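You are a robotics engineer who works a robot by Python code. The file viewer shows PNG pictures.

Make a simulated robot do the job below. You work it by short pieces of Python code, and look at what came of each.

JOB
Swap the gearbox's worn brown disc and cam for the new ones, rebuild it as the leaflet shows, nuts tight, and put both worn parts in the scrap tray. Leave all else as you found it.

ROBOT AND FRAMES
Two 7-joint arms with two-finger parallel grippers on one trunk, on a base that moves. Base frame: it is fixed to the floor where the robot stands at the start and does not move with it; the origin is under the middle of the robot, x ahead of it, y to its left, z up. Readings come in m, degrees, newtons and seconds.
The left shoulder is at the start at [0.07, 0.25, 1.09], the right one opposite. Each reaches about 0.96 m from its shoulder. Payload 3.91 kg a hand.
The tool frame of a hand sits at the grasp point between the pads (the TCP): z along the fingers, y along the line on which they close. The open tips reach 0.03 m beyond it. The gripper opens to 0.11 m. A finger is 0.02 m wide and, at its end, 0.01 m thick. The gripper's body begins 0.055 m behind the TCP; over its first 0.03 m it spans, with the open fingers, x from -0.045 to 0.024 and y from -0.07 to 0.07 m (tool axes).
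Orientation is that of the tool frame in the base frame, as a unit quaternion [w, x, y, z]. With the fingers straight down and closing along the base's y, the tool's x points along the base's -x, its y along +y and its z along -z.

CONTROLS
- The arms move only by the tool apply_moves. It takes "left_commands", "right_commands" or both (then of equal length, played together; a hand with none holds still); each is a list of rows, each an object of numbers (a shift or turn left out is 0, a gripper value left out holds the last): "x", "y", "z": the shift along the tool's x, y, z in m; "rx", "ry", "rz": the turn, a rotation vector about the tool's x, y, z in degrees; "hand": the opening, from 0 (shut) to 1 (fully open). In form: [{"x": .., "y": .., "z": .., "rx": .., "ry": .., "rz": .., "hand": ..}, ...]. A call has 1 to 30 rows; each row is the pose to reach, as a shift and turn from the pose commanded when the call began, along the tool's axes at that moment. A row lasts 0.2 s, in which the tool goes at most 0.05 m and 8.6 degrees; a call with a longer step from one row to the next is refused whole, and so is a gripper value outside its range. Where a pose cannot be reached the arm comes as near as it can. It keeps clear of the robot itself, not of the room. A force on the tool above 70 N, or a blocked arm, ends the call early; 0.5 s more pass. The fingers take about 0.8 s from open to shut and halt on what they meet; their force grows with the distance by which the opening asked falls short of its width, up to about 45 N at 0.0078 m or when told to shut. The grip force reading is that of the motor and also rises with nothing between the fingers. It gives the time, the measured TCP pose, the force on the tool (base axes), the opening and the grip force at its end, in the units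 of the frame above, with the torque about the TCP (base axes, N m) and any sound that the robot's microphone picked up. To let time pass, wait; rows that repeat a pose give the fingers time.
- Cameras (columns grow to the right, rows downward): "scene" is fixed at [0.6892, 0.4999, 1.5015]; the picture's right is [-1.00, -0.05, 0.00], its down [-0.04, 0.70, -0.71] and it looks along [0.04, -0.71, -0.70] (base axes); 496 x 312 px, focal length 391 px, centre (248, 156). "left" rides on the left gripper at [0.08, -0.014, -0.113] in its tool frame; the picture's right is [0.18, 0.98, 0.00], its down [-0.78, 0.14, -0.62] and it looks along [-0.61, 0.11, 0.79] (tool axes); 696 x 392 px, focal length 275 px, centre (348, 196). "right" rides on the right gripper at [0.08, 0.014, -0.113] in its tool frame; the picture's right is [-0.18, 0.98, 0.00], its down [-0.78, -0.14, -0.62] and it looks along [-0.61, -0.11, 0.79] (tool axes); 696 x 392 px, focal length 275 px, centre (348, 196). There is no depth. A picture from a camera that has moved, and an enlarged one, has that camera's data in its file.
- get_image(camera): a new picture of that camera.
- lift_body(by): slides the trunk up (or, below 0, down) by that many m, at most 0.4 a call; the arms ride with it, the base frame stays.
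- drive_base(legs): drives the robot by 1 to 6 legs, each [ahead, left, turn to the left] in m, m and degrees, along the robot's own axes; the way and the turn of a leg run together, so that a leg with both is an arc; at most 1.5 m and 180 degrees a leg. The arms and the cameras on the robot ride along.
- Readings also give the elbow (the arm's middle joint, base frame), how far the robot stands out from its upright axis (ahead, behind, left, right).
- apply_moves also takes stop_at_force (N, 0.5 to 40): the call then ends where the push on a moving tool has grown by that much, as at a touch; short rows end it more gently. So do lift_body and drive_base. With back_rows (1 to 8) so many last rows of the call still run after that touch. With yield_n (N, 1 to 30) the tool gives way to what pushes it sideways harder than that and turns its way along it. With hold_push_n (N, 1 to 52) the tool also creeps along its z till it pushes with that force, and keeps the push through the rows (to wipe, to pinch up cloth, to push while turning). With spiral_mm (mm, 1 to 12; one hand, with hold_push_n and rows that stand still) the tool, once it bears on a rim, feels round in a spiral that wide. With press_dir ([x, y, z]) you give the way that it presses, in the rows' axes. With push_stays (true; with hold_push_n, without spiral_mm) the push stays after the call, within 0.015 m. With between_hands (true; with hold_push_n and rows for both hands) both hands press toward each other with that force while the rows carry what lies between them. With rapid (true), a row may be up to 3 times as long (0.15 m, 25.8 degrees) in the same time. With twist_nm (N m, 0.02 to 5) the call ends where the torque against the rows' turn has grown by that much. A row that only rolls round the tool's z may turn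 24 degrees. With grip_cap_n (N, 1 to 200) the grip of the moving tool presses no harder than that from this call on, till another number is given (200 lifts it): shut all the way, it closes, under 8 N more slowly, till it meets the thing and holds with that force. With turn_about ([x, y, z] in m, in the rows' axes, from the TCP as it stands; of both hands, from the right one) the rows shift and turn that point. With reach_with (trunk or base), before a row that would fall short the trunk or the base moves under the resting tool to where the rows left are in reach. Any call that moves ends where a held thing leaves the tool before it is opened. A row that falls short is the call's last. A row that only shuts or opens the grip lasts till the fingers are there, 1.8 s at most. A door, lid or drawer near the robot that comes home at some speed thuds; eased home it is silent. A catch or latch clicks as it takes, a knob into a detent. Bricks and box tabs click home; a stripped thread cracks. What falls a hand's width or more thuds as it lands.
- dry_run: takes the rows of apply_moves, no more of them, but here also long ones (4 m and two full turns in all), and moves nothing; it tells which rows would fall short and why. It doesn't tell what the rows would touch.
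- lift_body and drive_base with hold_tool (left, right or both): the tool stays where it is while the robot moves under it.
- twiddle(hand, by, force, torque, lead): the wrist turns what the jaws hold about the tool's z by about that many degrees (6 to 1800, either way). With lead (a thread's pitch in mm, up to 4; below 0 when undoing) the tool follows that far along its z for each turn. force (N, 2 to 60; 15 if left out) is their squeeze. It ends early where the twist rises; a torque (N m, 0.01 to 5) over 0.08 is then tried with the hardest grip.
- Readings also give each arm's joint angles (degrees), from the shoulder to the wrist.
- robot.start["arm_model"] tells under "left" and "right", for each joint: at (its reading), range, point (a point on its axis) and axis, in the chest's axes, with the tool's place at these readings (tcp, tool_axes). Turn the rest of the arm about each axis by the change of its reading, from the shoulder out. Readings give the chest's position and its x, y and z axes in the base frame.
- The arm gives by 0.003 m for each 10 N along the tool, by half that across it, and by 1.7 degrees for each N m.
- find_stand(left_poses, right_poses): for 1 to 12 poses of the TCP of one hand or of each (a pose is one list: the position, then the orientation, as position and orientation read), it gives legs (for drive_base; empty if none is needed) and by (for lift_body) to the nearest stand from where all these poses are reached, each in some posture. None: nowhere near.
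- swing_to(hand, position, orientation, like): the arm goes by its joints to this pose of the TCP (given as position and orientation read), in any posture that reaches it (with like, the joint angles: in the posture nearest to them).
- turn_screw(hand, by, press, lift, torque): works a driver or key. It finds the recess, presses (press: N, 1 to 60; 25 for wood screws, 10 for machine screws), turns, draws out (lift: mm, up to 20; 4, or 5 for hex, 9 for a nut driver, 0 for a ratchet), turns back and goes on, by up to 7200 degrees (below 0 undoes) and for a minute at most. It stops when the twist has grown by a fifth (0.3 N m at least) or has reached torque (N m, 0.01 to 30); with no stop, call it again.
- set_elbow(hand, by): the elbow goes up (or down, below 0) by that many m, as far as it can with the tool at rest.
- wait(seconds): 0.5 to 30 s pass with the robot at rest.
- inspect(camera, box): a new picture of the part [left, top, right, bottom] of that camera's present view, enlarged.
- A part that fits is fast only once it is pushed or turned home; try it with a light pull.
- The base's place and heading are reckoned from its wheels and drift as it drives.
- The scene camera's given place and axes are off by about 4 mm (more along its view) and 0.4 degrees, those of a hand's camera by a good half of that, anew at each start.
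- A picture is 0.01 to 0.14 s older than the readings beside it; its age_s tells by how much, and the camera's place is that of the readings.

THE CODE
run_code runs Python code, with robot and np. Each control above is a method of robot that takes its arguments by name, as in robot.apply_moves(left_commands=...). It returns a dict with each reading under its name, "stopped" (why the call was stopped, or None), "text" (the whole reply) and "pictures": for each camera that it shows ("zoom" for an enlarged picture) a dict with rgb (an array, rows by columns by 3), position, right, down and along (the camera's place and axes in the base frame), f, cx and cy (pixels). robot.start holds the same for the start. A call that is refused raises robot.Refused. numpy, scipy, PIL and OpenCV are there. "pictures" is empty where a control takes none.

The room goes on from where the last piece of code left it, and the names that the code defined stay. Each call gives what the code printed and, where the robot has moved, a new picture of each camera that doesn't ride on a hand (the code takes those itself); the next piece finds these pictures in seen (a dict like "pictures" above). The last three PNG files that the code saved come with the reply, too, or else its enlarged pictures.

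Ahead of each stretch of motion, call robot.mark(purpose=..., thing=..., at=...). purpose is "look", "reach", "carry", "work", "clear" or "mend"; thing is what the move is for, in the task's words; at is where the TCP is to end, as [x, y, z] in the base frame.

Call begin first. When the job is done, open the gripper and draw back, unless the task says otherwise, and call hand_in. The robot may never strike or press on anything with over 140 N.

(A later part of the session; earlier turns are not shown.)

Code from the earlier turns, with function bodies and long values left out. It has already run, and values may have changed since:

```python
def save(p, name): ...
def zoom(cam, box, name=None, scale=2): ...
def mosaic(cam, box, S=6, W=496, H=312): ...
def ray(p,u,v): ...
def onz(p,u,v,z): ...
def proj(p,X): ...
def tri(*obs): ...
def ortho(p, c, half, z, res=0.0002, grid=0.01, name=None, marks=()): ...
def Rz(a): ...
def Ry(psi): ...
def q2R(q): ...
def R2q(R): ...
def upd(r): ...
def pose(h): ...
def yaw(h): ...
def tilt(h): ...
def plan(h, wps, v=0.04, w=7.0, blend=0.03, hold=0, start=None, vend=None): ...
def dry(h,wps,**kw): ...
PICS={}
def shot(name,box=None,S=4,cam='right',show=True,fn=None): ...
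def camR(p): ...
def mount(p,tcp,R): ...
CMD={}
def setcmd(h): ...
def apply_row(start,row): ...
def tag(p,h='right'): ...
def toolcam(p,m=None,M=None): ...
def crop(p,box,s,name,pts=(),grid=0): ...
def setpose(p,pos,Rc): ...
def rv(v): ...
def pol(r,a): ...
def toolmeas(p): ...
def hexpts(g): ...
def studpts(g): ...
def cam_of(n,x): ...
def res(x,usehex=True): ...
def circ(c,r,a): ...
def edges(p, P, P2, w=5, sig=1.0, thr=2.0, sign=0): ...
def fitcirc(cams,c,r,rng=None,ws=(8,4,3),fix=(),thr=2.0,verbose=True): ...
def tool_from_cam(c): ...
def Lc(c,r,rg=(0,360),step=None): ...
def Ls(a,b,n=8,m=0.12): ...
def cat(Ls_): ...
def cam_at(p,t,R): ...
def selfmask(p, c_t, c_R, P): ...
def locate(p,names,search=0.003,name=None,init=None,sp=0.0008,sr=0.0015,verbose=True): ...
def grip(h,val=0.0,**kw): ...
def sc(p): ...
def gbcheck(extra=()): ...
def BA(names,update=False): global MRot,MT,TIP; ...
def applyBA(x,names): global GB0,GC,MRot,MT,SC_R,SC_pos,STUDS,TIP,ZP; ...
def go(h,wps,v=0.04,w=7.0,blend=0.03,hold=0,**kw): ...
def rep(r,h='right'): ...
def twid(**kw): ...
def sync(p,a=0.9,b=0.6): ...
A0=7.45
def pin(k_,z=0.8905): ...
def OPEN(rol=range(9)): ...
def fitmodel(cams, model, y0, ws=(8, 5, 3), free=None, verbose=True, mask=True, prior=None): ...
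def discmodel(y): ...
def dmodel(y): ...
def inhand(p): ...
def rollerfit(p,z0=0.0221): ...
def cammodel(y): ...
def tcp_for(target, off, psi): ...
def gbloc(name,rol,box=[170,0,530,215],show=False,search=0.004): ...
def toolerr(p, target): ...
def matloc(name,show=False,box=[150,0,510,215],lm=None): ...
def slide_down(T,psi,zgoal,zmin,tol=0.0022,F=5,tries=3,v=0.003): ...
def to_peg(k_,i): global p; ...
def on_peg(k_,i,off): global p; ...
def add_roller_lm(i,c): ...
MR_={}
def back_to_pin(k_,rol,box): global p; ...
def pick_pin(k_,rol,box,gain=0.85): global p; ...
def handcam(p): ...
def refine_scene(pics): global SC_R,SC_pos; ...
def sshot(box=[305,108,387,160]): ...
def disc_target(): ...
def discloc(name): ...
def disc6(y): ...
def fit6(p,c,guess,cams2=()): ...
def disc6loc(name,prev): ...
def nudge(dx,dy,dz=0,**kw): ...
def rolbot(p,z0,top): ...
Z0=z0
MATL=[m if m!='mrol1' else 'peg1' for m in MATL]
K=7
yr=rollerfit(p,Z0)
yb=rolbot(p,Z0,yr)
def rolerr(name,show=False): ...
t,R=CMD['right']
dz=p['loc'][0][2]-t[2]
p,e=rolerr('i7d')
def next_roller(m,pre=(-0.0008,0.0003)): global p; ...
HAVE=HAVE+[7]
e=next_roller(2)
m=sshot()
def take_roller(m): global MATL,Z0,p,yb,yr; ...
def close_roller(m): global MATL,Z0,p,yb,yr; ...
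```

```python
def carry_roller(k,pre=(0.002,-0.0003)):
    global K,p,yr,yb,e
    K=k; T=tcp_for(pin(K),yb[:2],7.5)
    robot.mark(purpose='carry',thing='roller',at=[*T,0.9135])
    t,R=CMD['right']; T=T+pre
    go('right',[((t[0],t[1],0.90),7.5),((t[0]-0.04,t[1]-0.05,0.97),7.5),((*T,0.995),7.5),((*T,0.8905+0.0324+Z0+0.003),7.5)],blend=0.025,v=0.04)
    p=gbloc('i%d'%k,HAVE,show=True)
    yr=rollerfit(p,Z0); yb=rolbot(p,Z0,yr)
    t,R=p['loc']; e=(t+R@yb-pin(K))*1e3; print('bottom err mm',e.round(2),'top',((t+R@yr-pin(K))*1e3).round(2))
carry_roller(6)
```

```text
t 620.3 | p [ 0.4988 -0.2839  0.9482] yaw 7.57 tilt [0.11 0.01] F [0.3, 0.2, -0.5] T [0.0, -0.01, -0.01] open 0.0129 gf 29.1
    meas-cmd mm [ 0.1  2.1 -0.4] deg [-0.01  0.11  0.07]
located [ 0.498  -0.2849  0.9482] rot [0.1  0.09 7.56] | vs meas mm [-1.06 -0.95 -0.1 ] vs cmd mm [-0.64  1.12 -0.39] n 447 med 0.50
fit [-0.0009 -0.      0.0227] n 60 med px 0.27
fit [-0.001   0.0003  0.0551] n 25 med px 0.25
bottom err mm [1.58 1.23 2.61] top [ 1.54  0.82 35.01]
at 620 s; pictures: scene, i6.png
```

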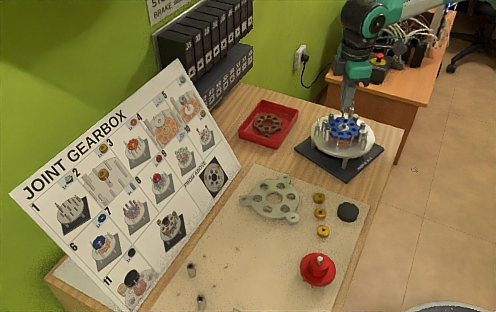

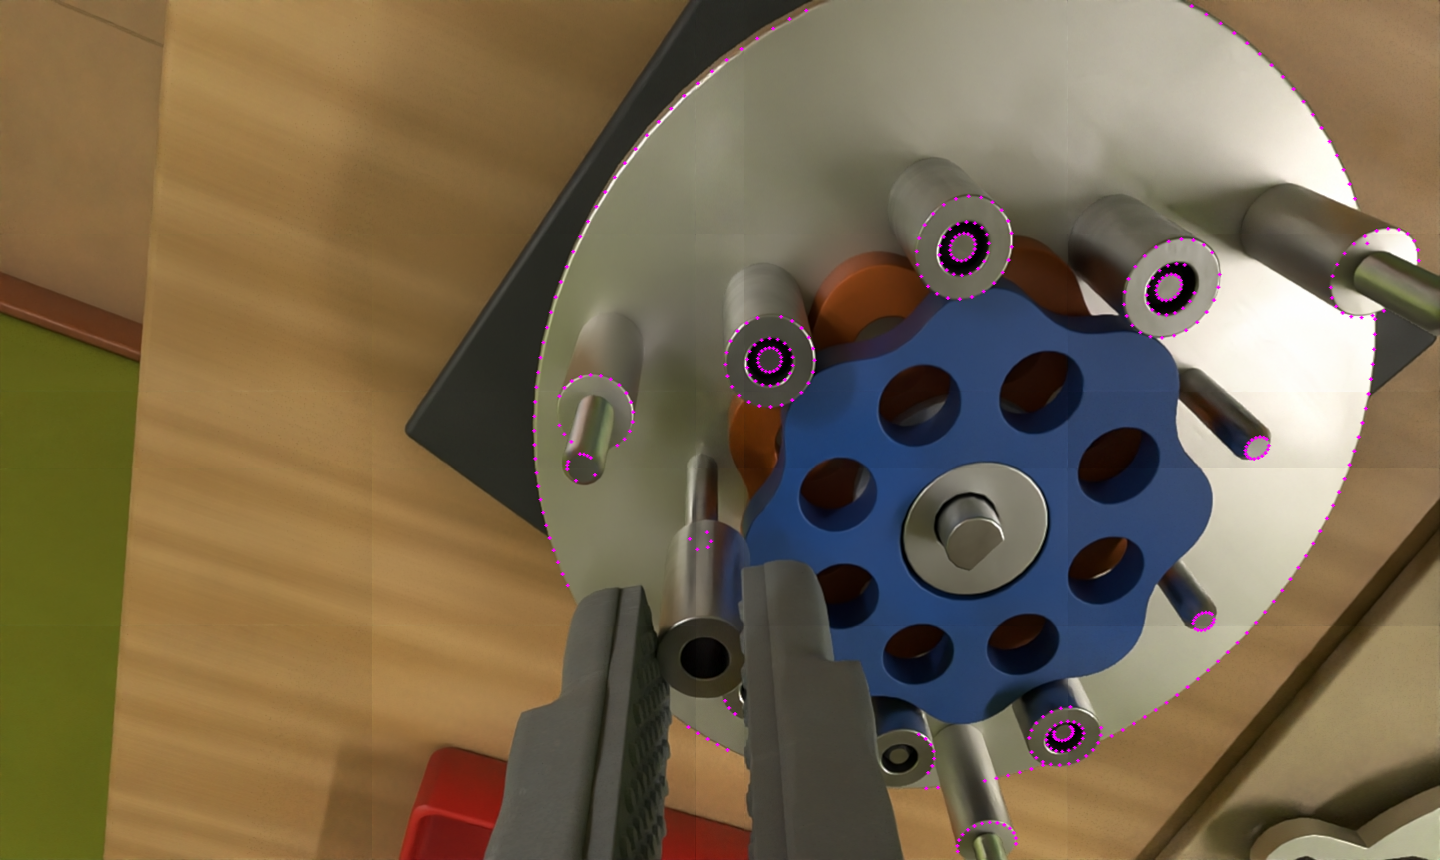

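```python
def insert_roller():
    global p,e
    t,R=CMD['right']; dz=p['loc'][0][2]-t[2]
    out=pol(0.0003,A0+20+40*K)[:2]
    r=go('right',[((t[0]-0.6e-3*e[0]+out[0],t[1]-0.6e-3*e[1]+out[1],0.8907+Z0+0.0004-dz),R)],v=0.005,stop_at_force=4)
    p,e=rolerr('ins'); save(p,'ins.png'); rollerfit(p,Z0)
nudge(-1.4,-1.0,-1.6)
p,e=rolerr('i6b')
if np.linalg.norm(e[:2])<0.8: insert_roller()
else: save(p,'i6b.png')
```

```text
t 620.8 | p [ 0.4962 -0.285   0.947 ] yaw 7.57 tilt [0.11 0.01] F [0.1, 0.2, -0.5] T [0.01, -0.01, 0.01] open 0.0129 gf 29.5
    meas-cmd mm [-1.1  2.  -0. ] deg [-0.01  0.11  0.07]
located [ 0.4978 -0.2849  0.9478] rot [0.12 0.06 7.6 ] | vs meas mm [1.03 0.53 0.4 ] vs cmd mm [0.52 2.13 0.8 ] n 442 med 0.50
bottom err mm [1.36 1.27 2.2 ]
at 621 s; pictures: scene, i6b.png
```

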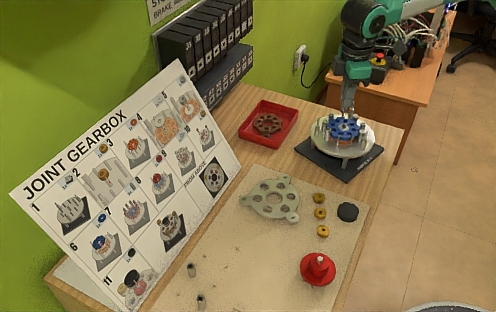

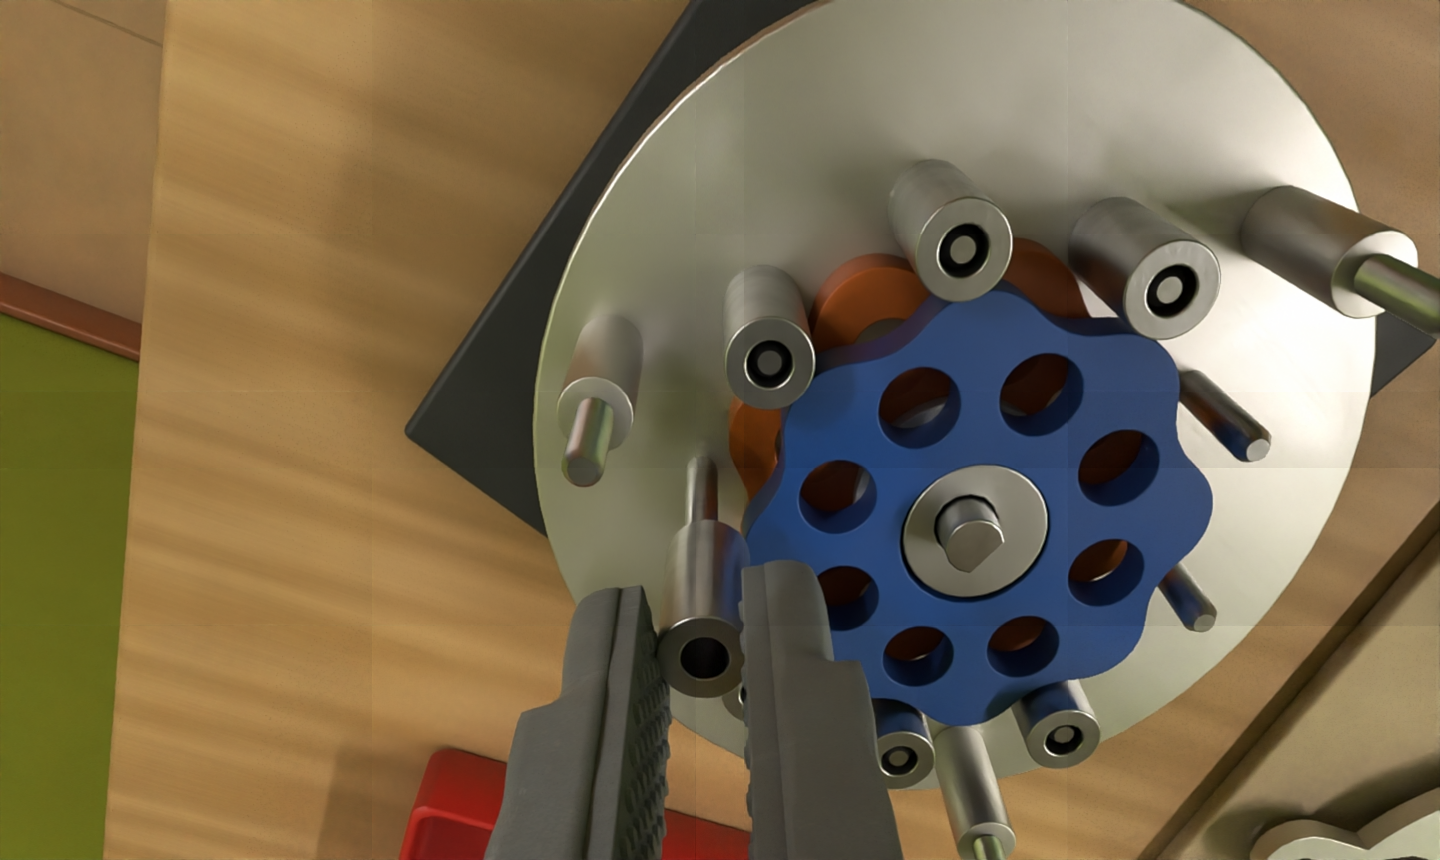

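```python
nudge(-0.9,-0.9,-1.2)
p,e=rolerr('i6c')
if np.linalg.norm(e[:2])<0.85: insert_roller()
else: save(p,'i6c.png')
```

```text
t 621.4 | p [ 0.496  -0.2863  0.9459] yaw 7.57 tilt [-0. -0.] F [0.5, 0.2, -0.9] T [0.01, 0.03, -0.01] open 0.0129 gf 29.1
    meas-cmd mm [-0.4  1.6  0.1] deg [ 0.   -0.    0.07]
located [ 0.4957 -0.2863  0.946 ] rot [0.12 0.07 7.59] | vs meas mm [-0.44 -0.23 -0.09] vs cmd mm [-0.69  1.6   0.15] n 451 med 0.50
bottom err mm [-0.75 -0.17  0.35]
t 623.3 | p [ 0.495  -0.2873  0.9271] yaw 7.45 tilt [ 0.03 -0.46] F [0.4, 1.9, -0.9] T [0.11, -0.06, 0.02] open 0.0129 gf 28.9
    stopped in row 7 (right hand): the force on the tool changed by as much as was asked; the commanded pose now lies on the row's line, as far along as the tool got
    meas-cmd mm [-1.8  0.8 13.4] deg [ 0.46  0.03 -0.05]
    (cmd z reset)
located [ 0.4951 -0.2868  0.9281] rot [ 0.6  -0.03  7.62] | vs meas mm [-0.28  0.23  0.07] vs cmd mm [-1.74  1.29  1.  ] n 426 med 0.50
bottom err mm [ -1.3   -0.22 -17.5 ]
fit [-0.0007  0.      0.0227] n 57 med px 0.23
at 623 s; pictures: scene, ins.png
```

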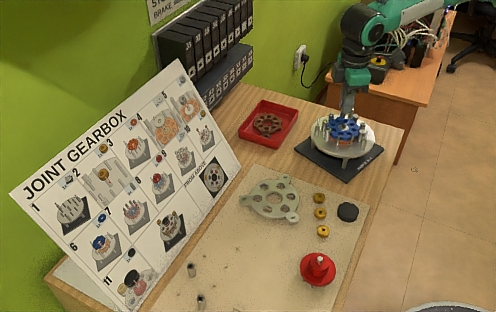

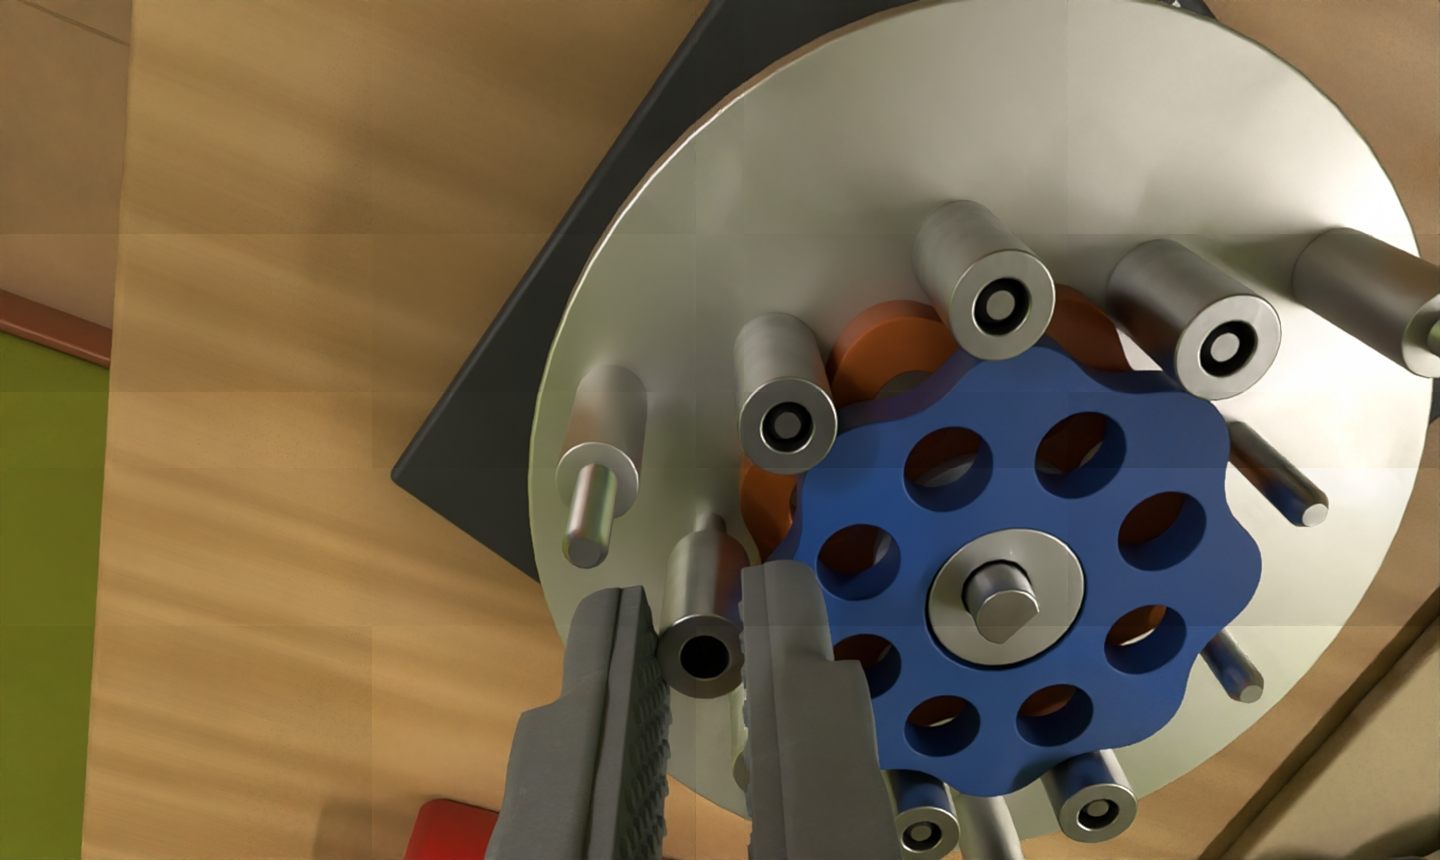

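```python
t,R=CMD['right']; dz=p['loc'][0][2]-t[2]
r=go('right',[((t[0]+0.0008,t[1]+0.0007,t[2]-0.004),R),((t[0]+0.0008,t[1]+0.0007,0.8907+Z0+0.0004-dz),R)],v=0.005,stop_at_force=5)
p,e=rolerr('ins'); save(p,'ins.png'); rollerfit(p,Z0)
```

```text
t 624.6 | p [ 0.4951 -0.287   0.9238] yaw 7.57 tilt [-0.43 -0.49] F [3.1, 1.7, -1.3] T [0.07, -0.11, 0.01] open 0.0129 gf 28.8
    stopped in row 4 (right hand): the force on the tool changed by as much as was asked; the commanded pose now lies on the row's line, as far along as the tool got
    meas-cmd mm [-2.5  0.4 11. ] deg [ 0.49 -0.43  0.07]
    (cmd z reset)
located [ 0.4951 -0.2866  0.9232] rot [ 0.52 -0.45  7.62] | vs meas mm [ 0.08 -0.09 -0.83] vs cmd mm [-2.5   0.77 -0.57] n 401 med 0.50
bottom err mm [ -0.85  -0.08 -22.37]
fit [-0.0008 -0.      0.0227] n 58 med px 0.27
at 625 s; pictures: scene, ins.png
```

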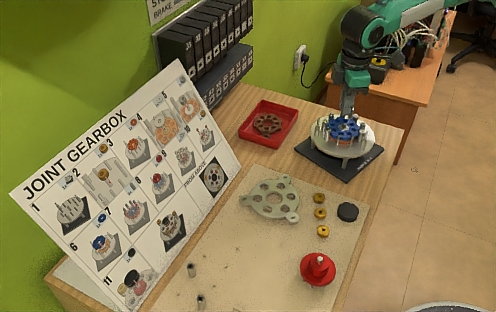

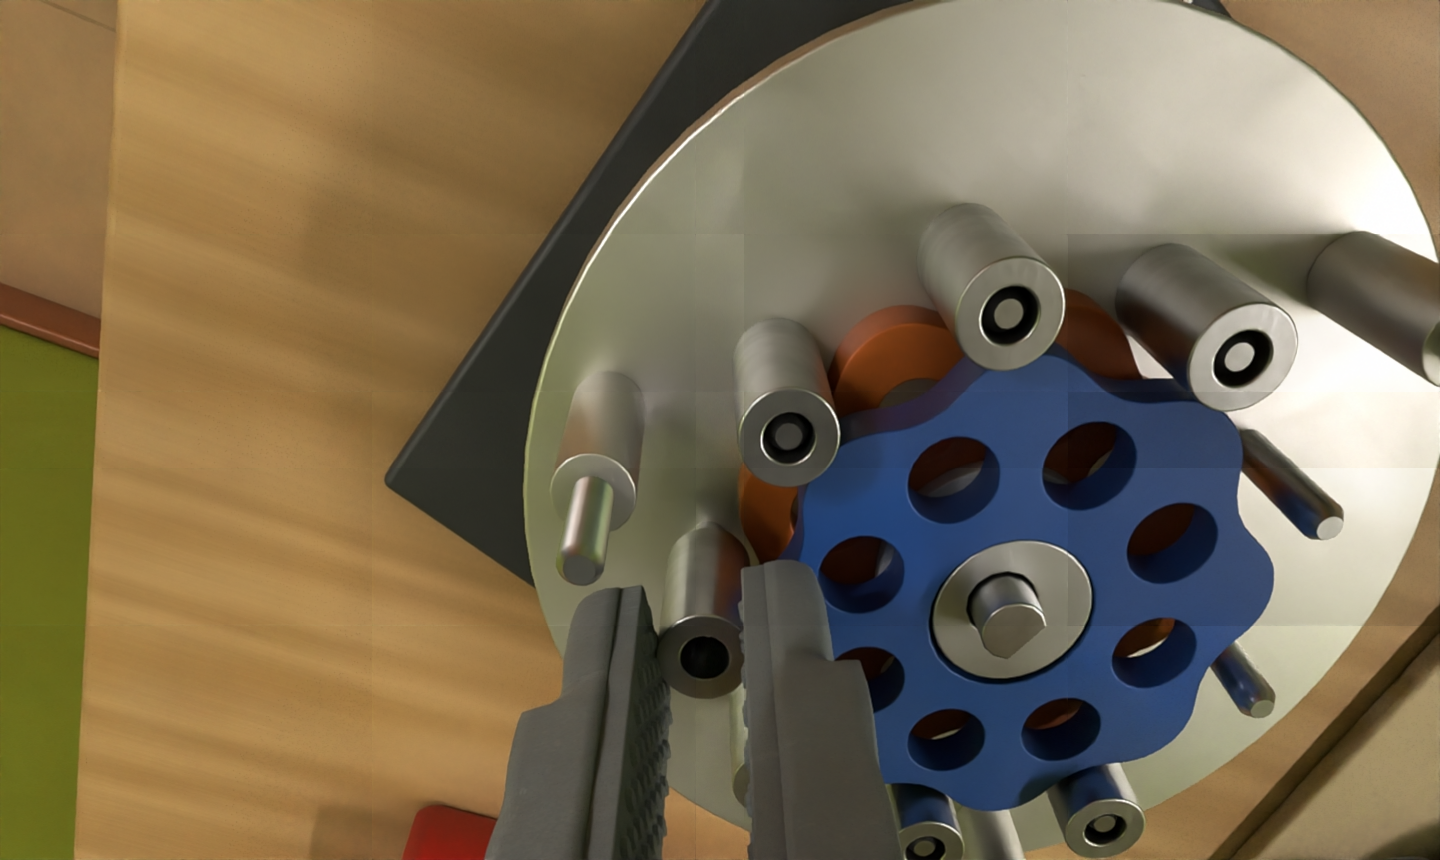

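```python
t,R=CMD['right']; dz=0.0005
r=go('right',[((t[0]+0.0012,t[1]+0.0005,t[2]-0.003),R),((t[0]+0.0012,t[1]+0.0005,0.8907+Z0+0.0004-dz),R)],v=0.005,stop_at_force=7)
p,e=rolerr('ins'); save(p,'ins.png'); rollerfit(p,Z0)
```

```text
t 625.7 | p [ 0.4951 -0.2868  0.9149] yaw 7.45 tilt [0.11 0.01] F [1.5, 1.7, 1.8] T [0.08, 0.0, -0.01] open 0.0129 gf 28.7
    meas-cmd mm [-3.7  0.1  1.6] deg [-0.01  0.11 -0.05]
located [ 0.496  -0.2863  0.9136] rot [0.1  0.06 7.58] | vs meas mm [-0.04  0.38 -0.75] vs cmd mm [-2.86  0.57  0.34] n 347 med 0.50
bottom err mm [ -0.48  -0.21 -31.96]
fit [-0.0008  0.      0.0227] n 60 med px 0.34
at 626 s; pictures: scene, ins.png
```

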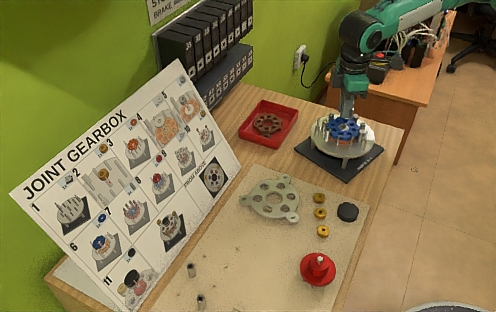

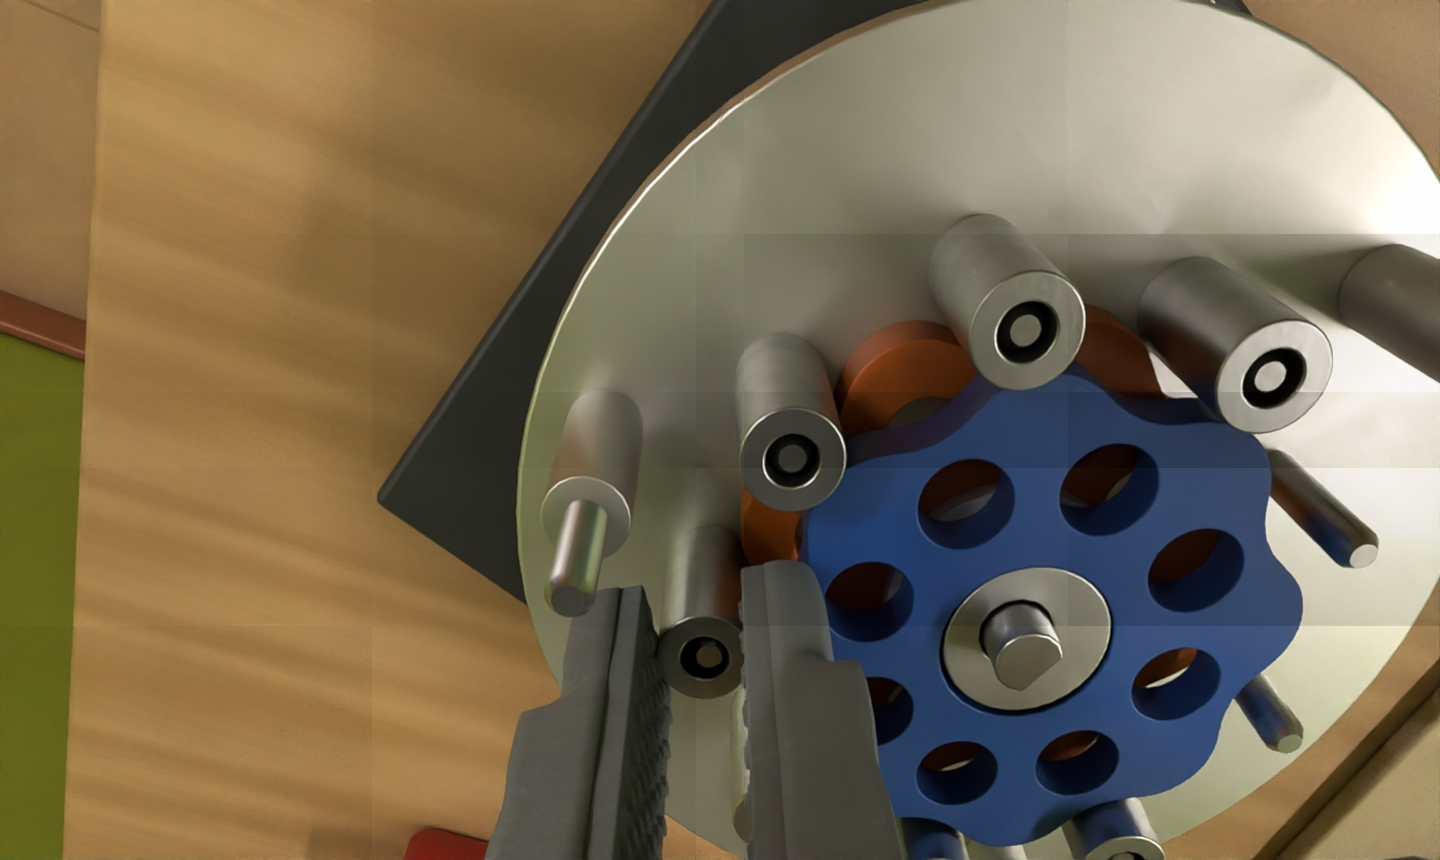

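```python
HAVE=HAVE+[6]
e=next_roller(3,pre=(0,-0.0003))
if abs(e[0])<3 and abs(e[1])<3: print(take_roller(3))
```

```text
t 626.3 | p [ 0.4954 -0.2876  0.9119] yaw 7.45 tilt [0.11 0.01] F [0.1, -0.2, 0.4] T [0.01, 0.0, 0.01] open 0.0209 gf 0.1
t 631.3 | p [0.7935 0.1868 0.8806] yaw 7.45 tilt [0.11 0.12] F [0.0, -0.2, -1.4] T [-0.01, -0.02, 0.0] open 0.0209 gf 0.1
    meas-cmd mm [-0.6 -2.5  0.6] deg [-0.12  0.11 -0.05]
located [0.7941 0.1865 0.88  ] rot [-0.09  0.12  7.5 ] | vs meas mm [ 0.21 -0.06 -0.59] vs cmd mm [-0.05 -2.74 -0.05] n 150 med 0.58
[ 0.4453 -3.0079 -0.0524]
at 631 s; pictures: scene, m3.png
```

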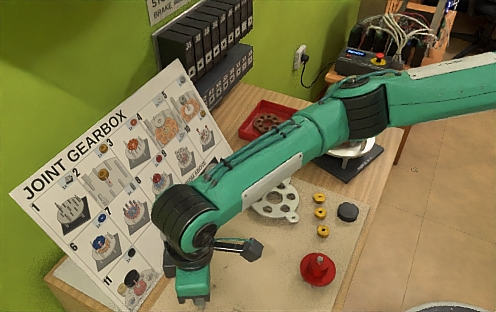

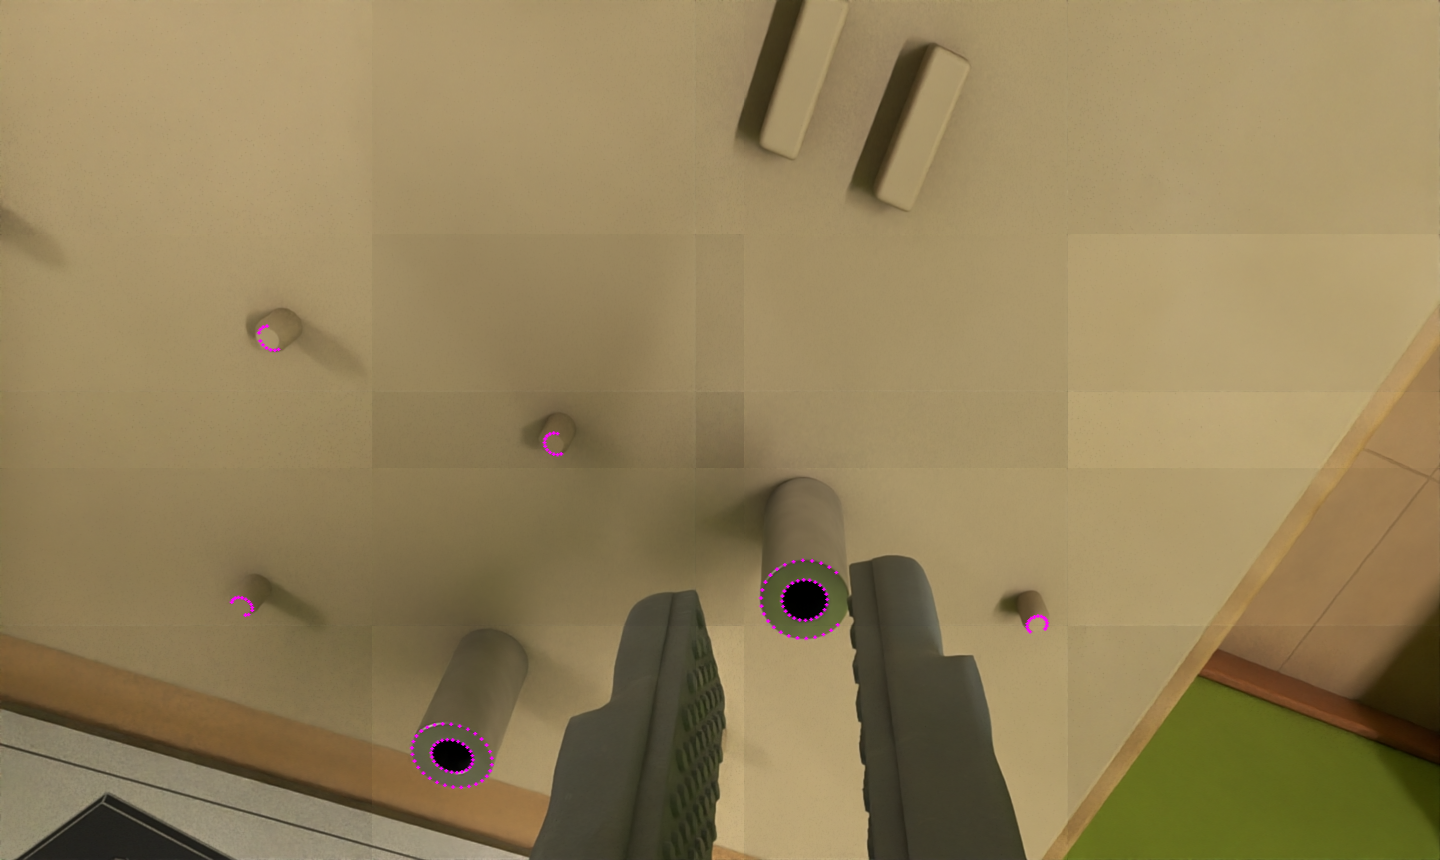

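```python
print(take_roller(3))
```

```text
t 632.1 | p [0.7937 0.1891 0.8611] yaw 7.45 tilt [0.22 0.13] F [0.2, 0.3, 0.3] T [0.01, -0.01, -0.05] open 0.0209 gf 0.0
    meas-cmd mm [-0.4 -0.5 -1.9] deg [-0.13  0.22 -0.05]
located [0.7938 0.1894 0.8629] rot [-0.08  0.17  7.51] | vs meas mm [-0.06 -0.52  0.89] vs cmd mm [-0.31 -0.18 -0.11] n 148 med 0.72
[ 0.326  -0.1383 -0.4119]
t 633.2 | p [0.7954 0.1901 0.8609] yaw 7.45 tilt [-0.01  0.23] F [-0.7, 0.5, -0.3] T [0.03, 0.0, 0.01] open 0.0122 gf 26.2
located [0.7946 0.1889 0.8621] rot [-0.26 -0.04  7.45] | vs meas mm [-0.55 -0.43  0.98] vs cmd mm [ 0.47 -0.67 -0.91] n 100 med 0.92
fit [-0.0008 -0.0001  0.0211] n 62 med px 0.26
fit [-0.0008  0.0003  0.0535] n 23 med px 0.27
True
at 633 s; pictures: scene, mc.png
```

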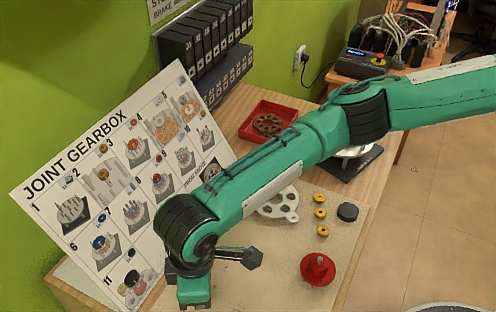

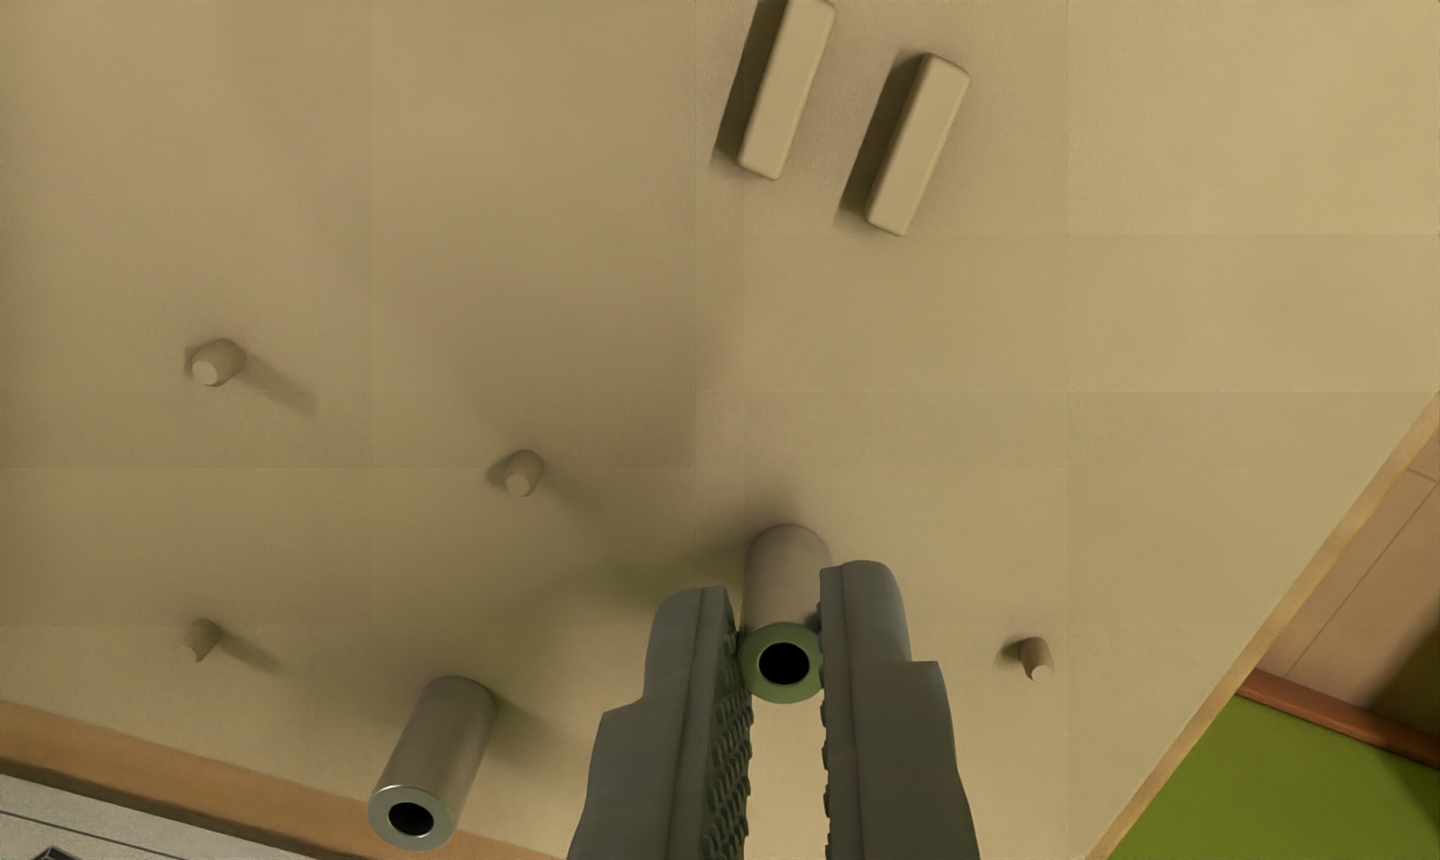

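```python
def insert_roller():
    global p,e
    t,R=CMD['right']; dz=p['loc'][0][2]-t[2]
    r=go('right',[((t[0]-0.7e-3*e[0],t[1]-0.7e-3*e[1],max(0.8907+Z0+0.0004,0.9135)-dz),R)],v=0.005,stop_at_force=6)
    p,e=rolerr('ins'); save(p,'ins.png'); rollerfit(p,Z0)
carry_roller(2,pre=(0.001,-0.0005))
```

```text
t 637.7 | p [ 0.4828 -0.1954  0.9443] yaw 7.45 tilt [-0.01  0.23] F [-0.1, 0.1, -0.2] T [0.01, 0.03, 0.01] open 0.0122 gf 25.8
    meas-cmd mm [-3.   1.2 -2.7] deg [-0.23 -0.01 -0.05]
located [ 0.4833 -0.1959  0.9458] rot [-0.17 -0.03  7.53] | vs meas mm [ 0.39 -0.49  0.93] vs cmd mm [-2.5   0.73 -1.21] n 510 med 0.50
fit [-0.0009 -0.0001  0.0211] n 60 med px 0.24
fit [-0.0011  0.0004  0.0535] n 26 med px 0.25
bottom err mm [-1.14  0.19  1.78] top [-1.37 -0.21 34.19]
at 638 s; pictures: scene, i2.png
```

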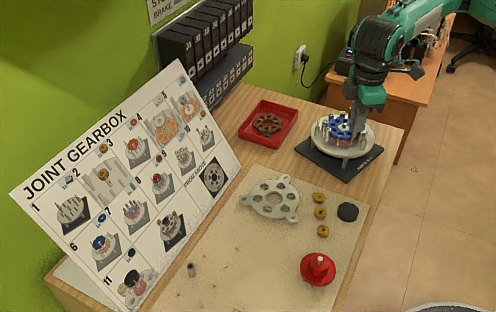

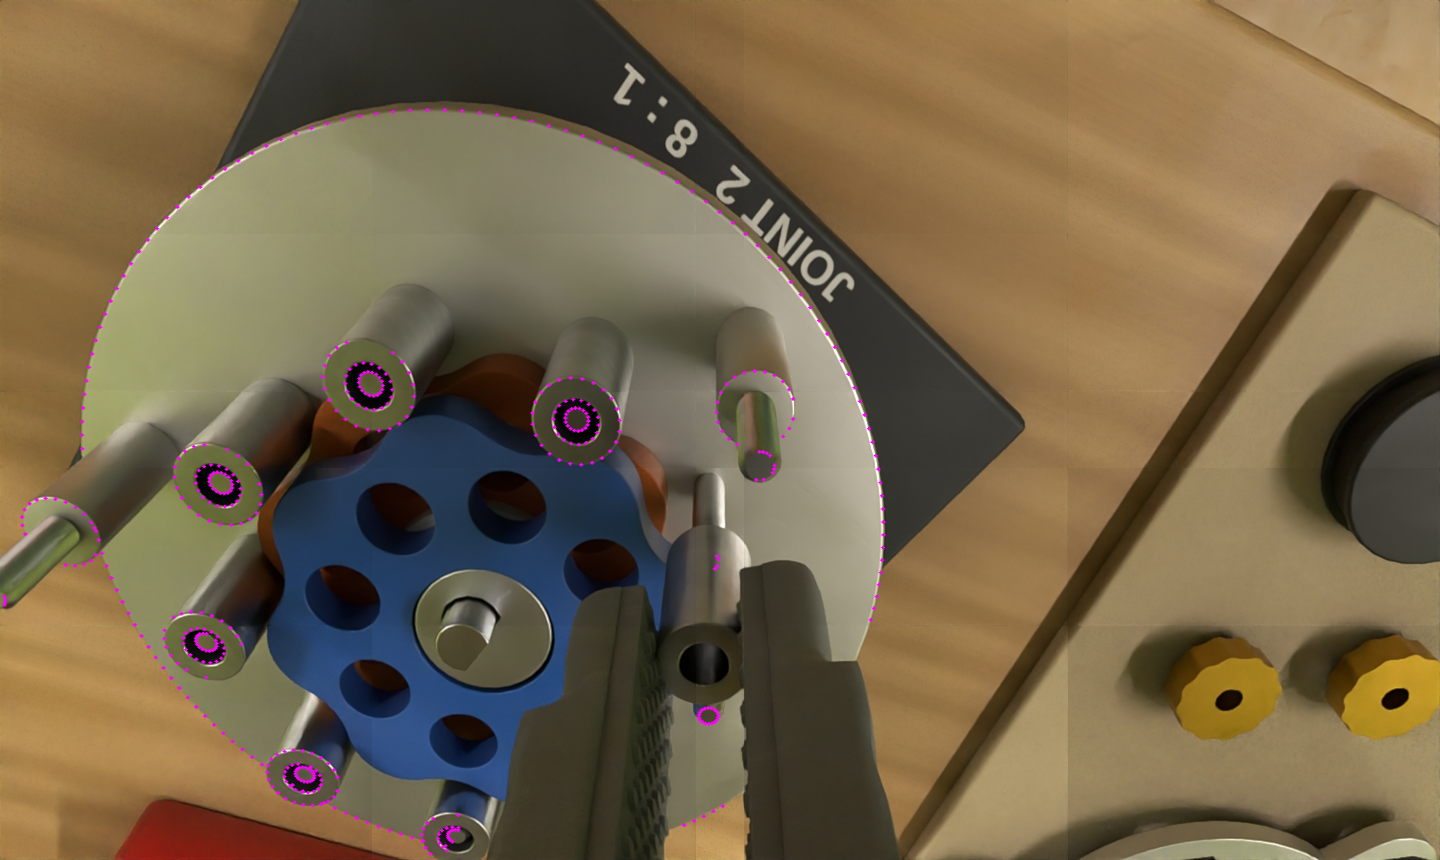

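```python
def insert_roller(g=1.0):
    global p,e
    t,R=CMD['right']; dz=p['loc'][0][2]-t[2]; T=t[:2]-g*1e-3*e[:2]
    r=go('right',[((*T,t[2]-0.0005),R),((*T,max(0.8907+Z0+0.0004,0.9135)-max(dz,0.0003)),R)],v=0.004,blend=0.0005,stop_at_force=6)
    p,e=rolerr('ins'); save(p,'ins.png'); rollerfit(p,Z0)
insert_roller(1.1)
```

```text
t 640.2 | p [ 0.4843 -0.1964  0.911 ] yaw 7.45 tilt [-0.01  0.11] F [-0.2, 1.1, 0.1] T [-0.02, 0.03, 0.0] open 0.0122 gf 25.3
    meas-cmd mm [-2.8  0.4 -2.2] deg [-0.11 -0.01 -0.05]
located [ 0.4844 -0.1953  0.9126] rot [-0.11  0.03  7.52] | vs meas mm [-0.16  0.7   1.16] vs cmd mm [-2.64  1.49 -0.63] n 385 med 0.49
bottom err mm [ -0.08   0.8  -31.42]
fit [-0.0008 -0.      0.0211] n 61 med px 0.25
at 640 s; pictures: scene, ins.png
```

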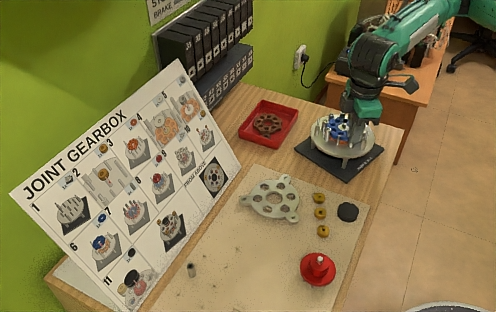

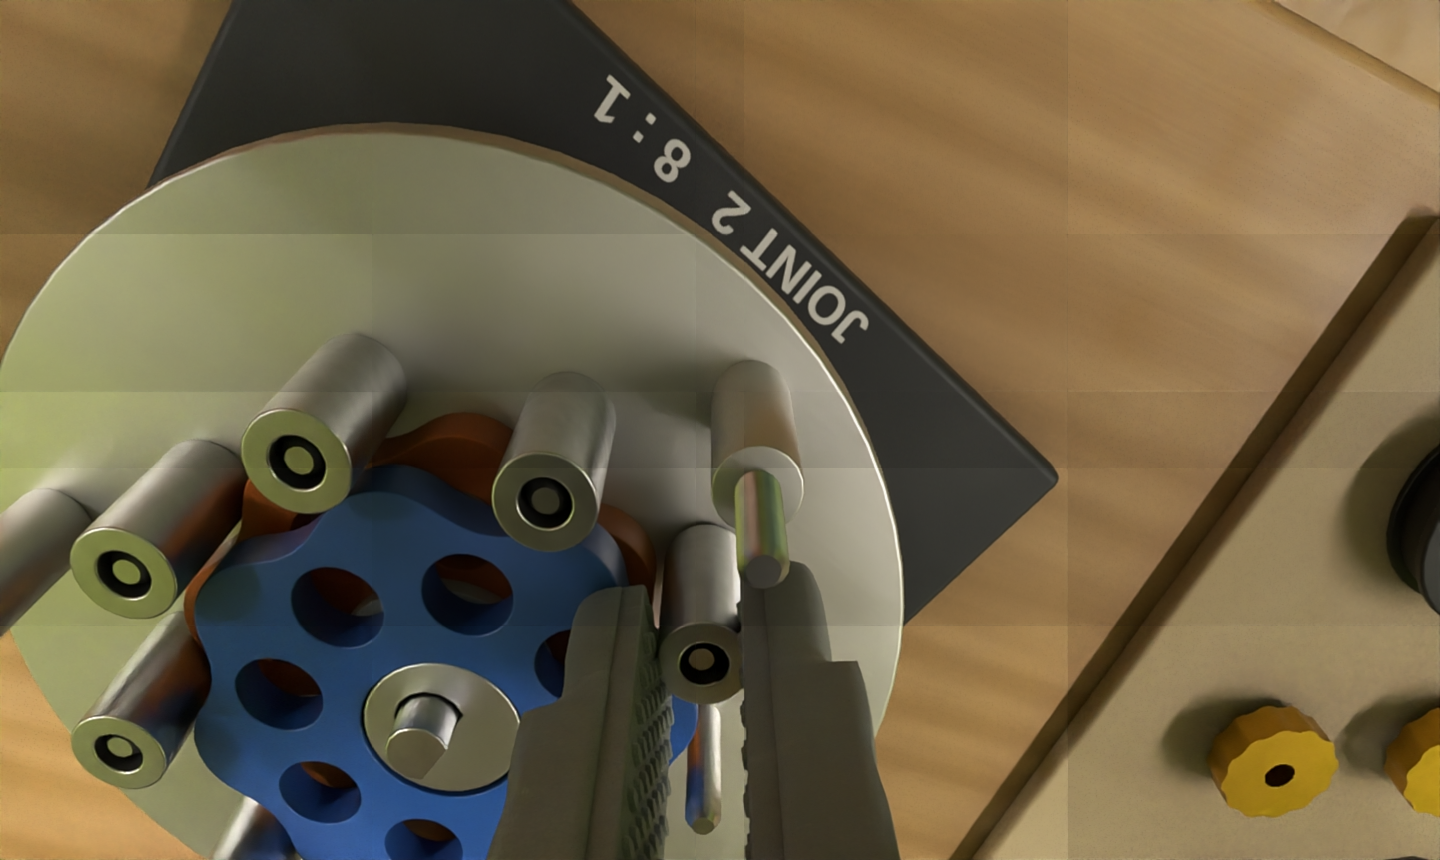

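```python
HAVE=HAVE+[2]
def next_roller(m,pre=(0,0)):
    global p
    robot.mark(purpose='clear',thing='roller',at=[*CMD['right'][0][:2],0.96])
    t,R=CMD['right']
    r=upd(robot.apply_moves(right_commands=[{'z':-0.0006,'hand':0.021/0.11}]*2)); rep(r); CMD['right']=(t+[0,0,0.0006],R)
    M=np.array(MR_[m][:2])+pre
    robot.mark(purpose='reach',thing='roller',at=[*MR_[m][:2],0.8633])
    go('right',[((t[0],t[1],0.975),7.5,0.021),((M[0]-0.05,M[1]-0.04,0.95),7.5,0.022),((*M,0.905),7.5,0.022),((*M,0.880),7.5,0.022)],blend=0.03,v=0.04)
    p=matloc('m%d'%m,show=True); e=toolerr(p,(*MR_[m][:2],0.880)); print(e); return e
e=next_roller(7)
if abs(e[0])<3.2 and abs(e[1])<3.2: print(take_roller(7))
```

```text
t 640.9 | p [ 0.4842 -0.1967  0.9111] yaw 7.45 tilt [-0.01  0.11] F [0.3, 0.2, 0.3] T [-0.02, -0.04, -0.04] open 0.0212 gf 0.1
t 645.1 | p [0.8206 0.1285 0.8784] yaw 7.45 tilt [-0.01  0.23] F [0.5, -0.3, -0.1] T [0.01, 0.0, 0.0] open 0.0212 gf 0.0
    meas-cmd mm [-0.7  0.5 -1.6] deg [-0.23 -0.01 -0.05]
located [0.8203 0.1292 0.8786] rot [-0.2   0.04  7.44] | vs meas mm [-0.02  0.6  -0.07] vs cmd mm [-1.    1.17 -1.42] n 145 med 0.54
[ 0.8392  1.2907 -1.4169]
t 645.9 | p [0.8202 0.1278 0.863 ] yaw 7.45 tilt [-0.01  0.23] F [0.9, 1.1, -0.5] T [0.01, 0.03, -0.01] open 0.0212 gf 0.1
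    meas-cmd mm [-1.1 -0.2  0. ] deg [-0.23 -0.01 -0.05]
located [0.8211 0.1282 0.863 ] rot [-0.2   0.04  7.46] | vs meas mm [ 0.38 -0.41  0.23] vs cmd mm [-0.14  0.18 -0.01] n 127 med 0.63
[ 0.1197  0.1945 -0.3148]
t 646.8 | p [0.8196 0.1282 0.8604] yaw 7.57 tilt [0.23 0.02] F [-0.4, -0.1, -0.9] T [0.02, 0.01, 0.02] open 0.0128 gf 30.5
located [0.8208 0.1285 0.8617] rot [0.02 0.2  7.54] | vs meas mm [0.94 0.51 0.62] vs cmd mm [-0.44  0.44 -1.31] n 71 med 1.07
fit [-0.0009  0.0001  0.0209] n 62 med px 0.28
fit [-0.0009 -0.0003  0.0533] n 26 med px 0.43
True
at 647 s; pictures: scene, m7.png, mc.png
```

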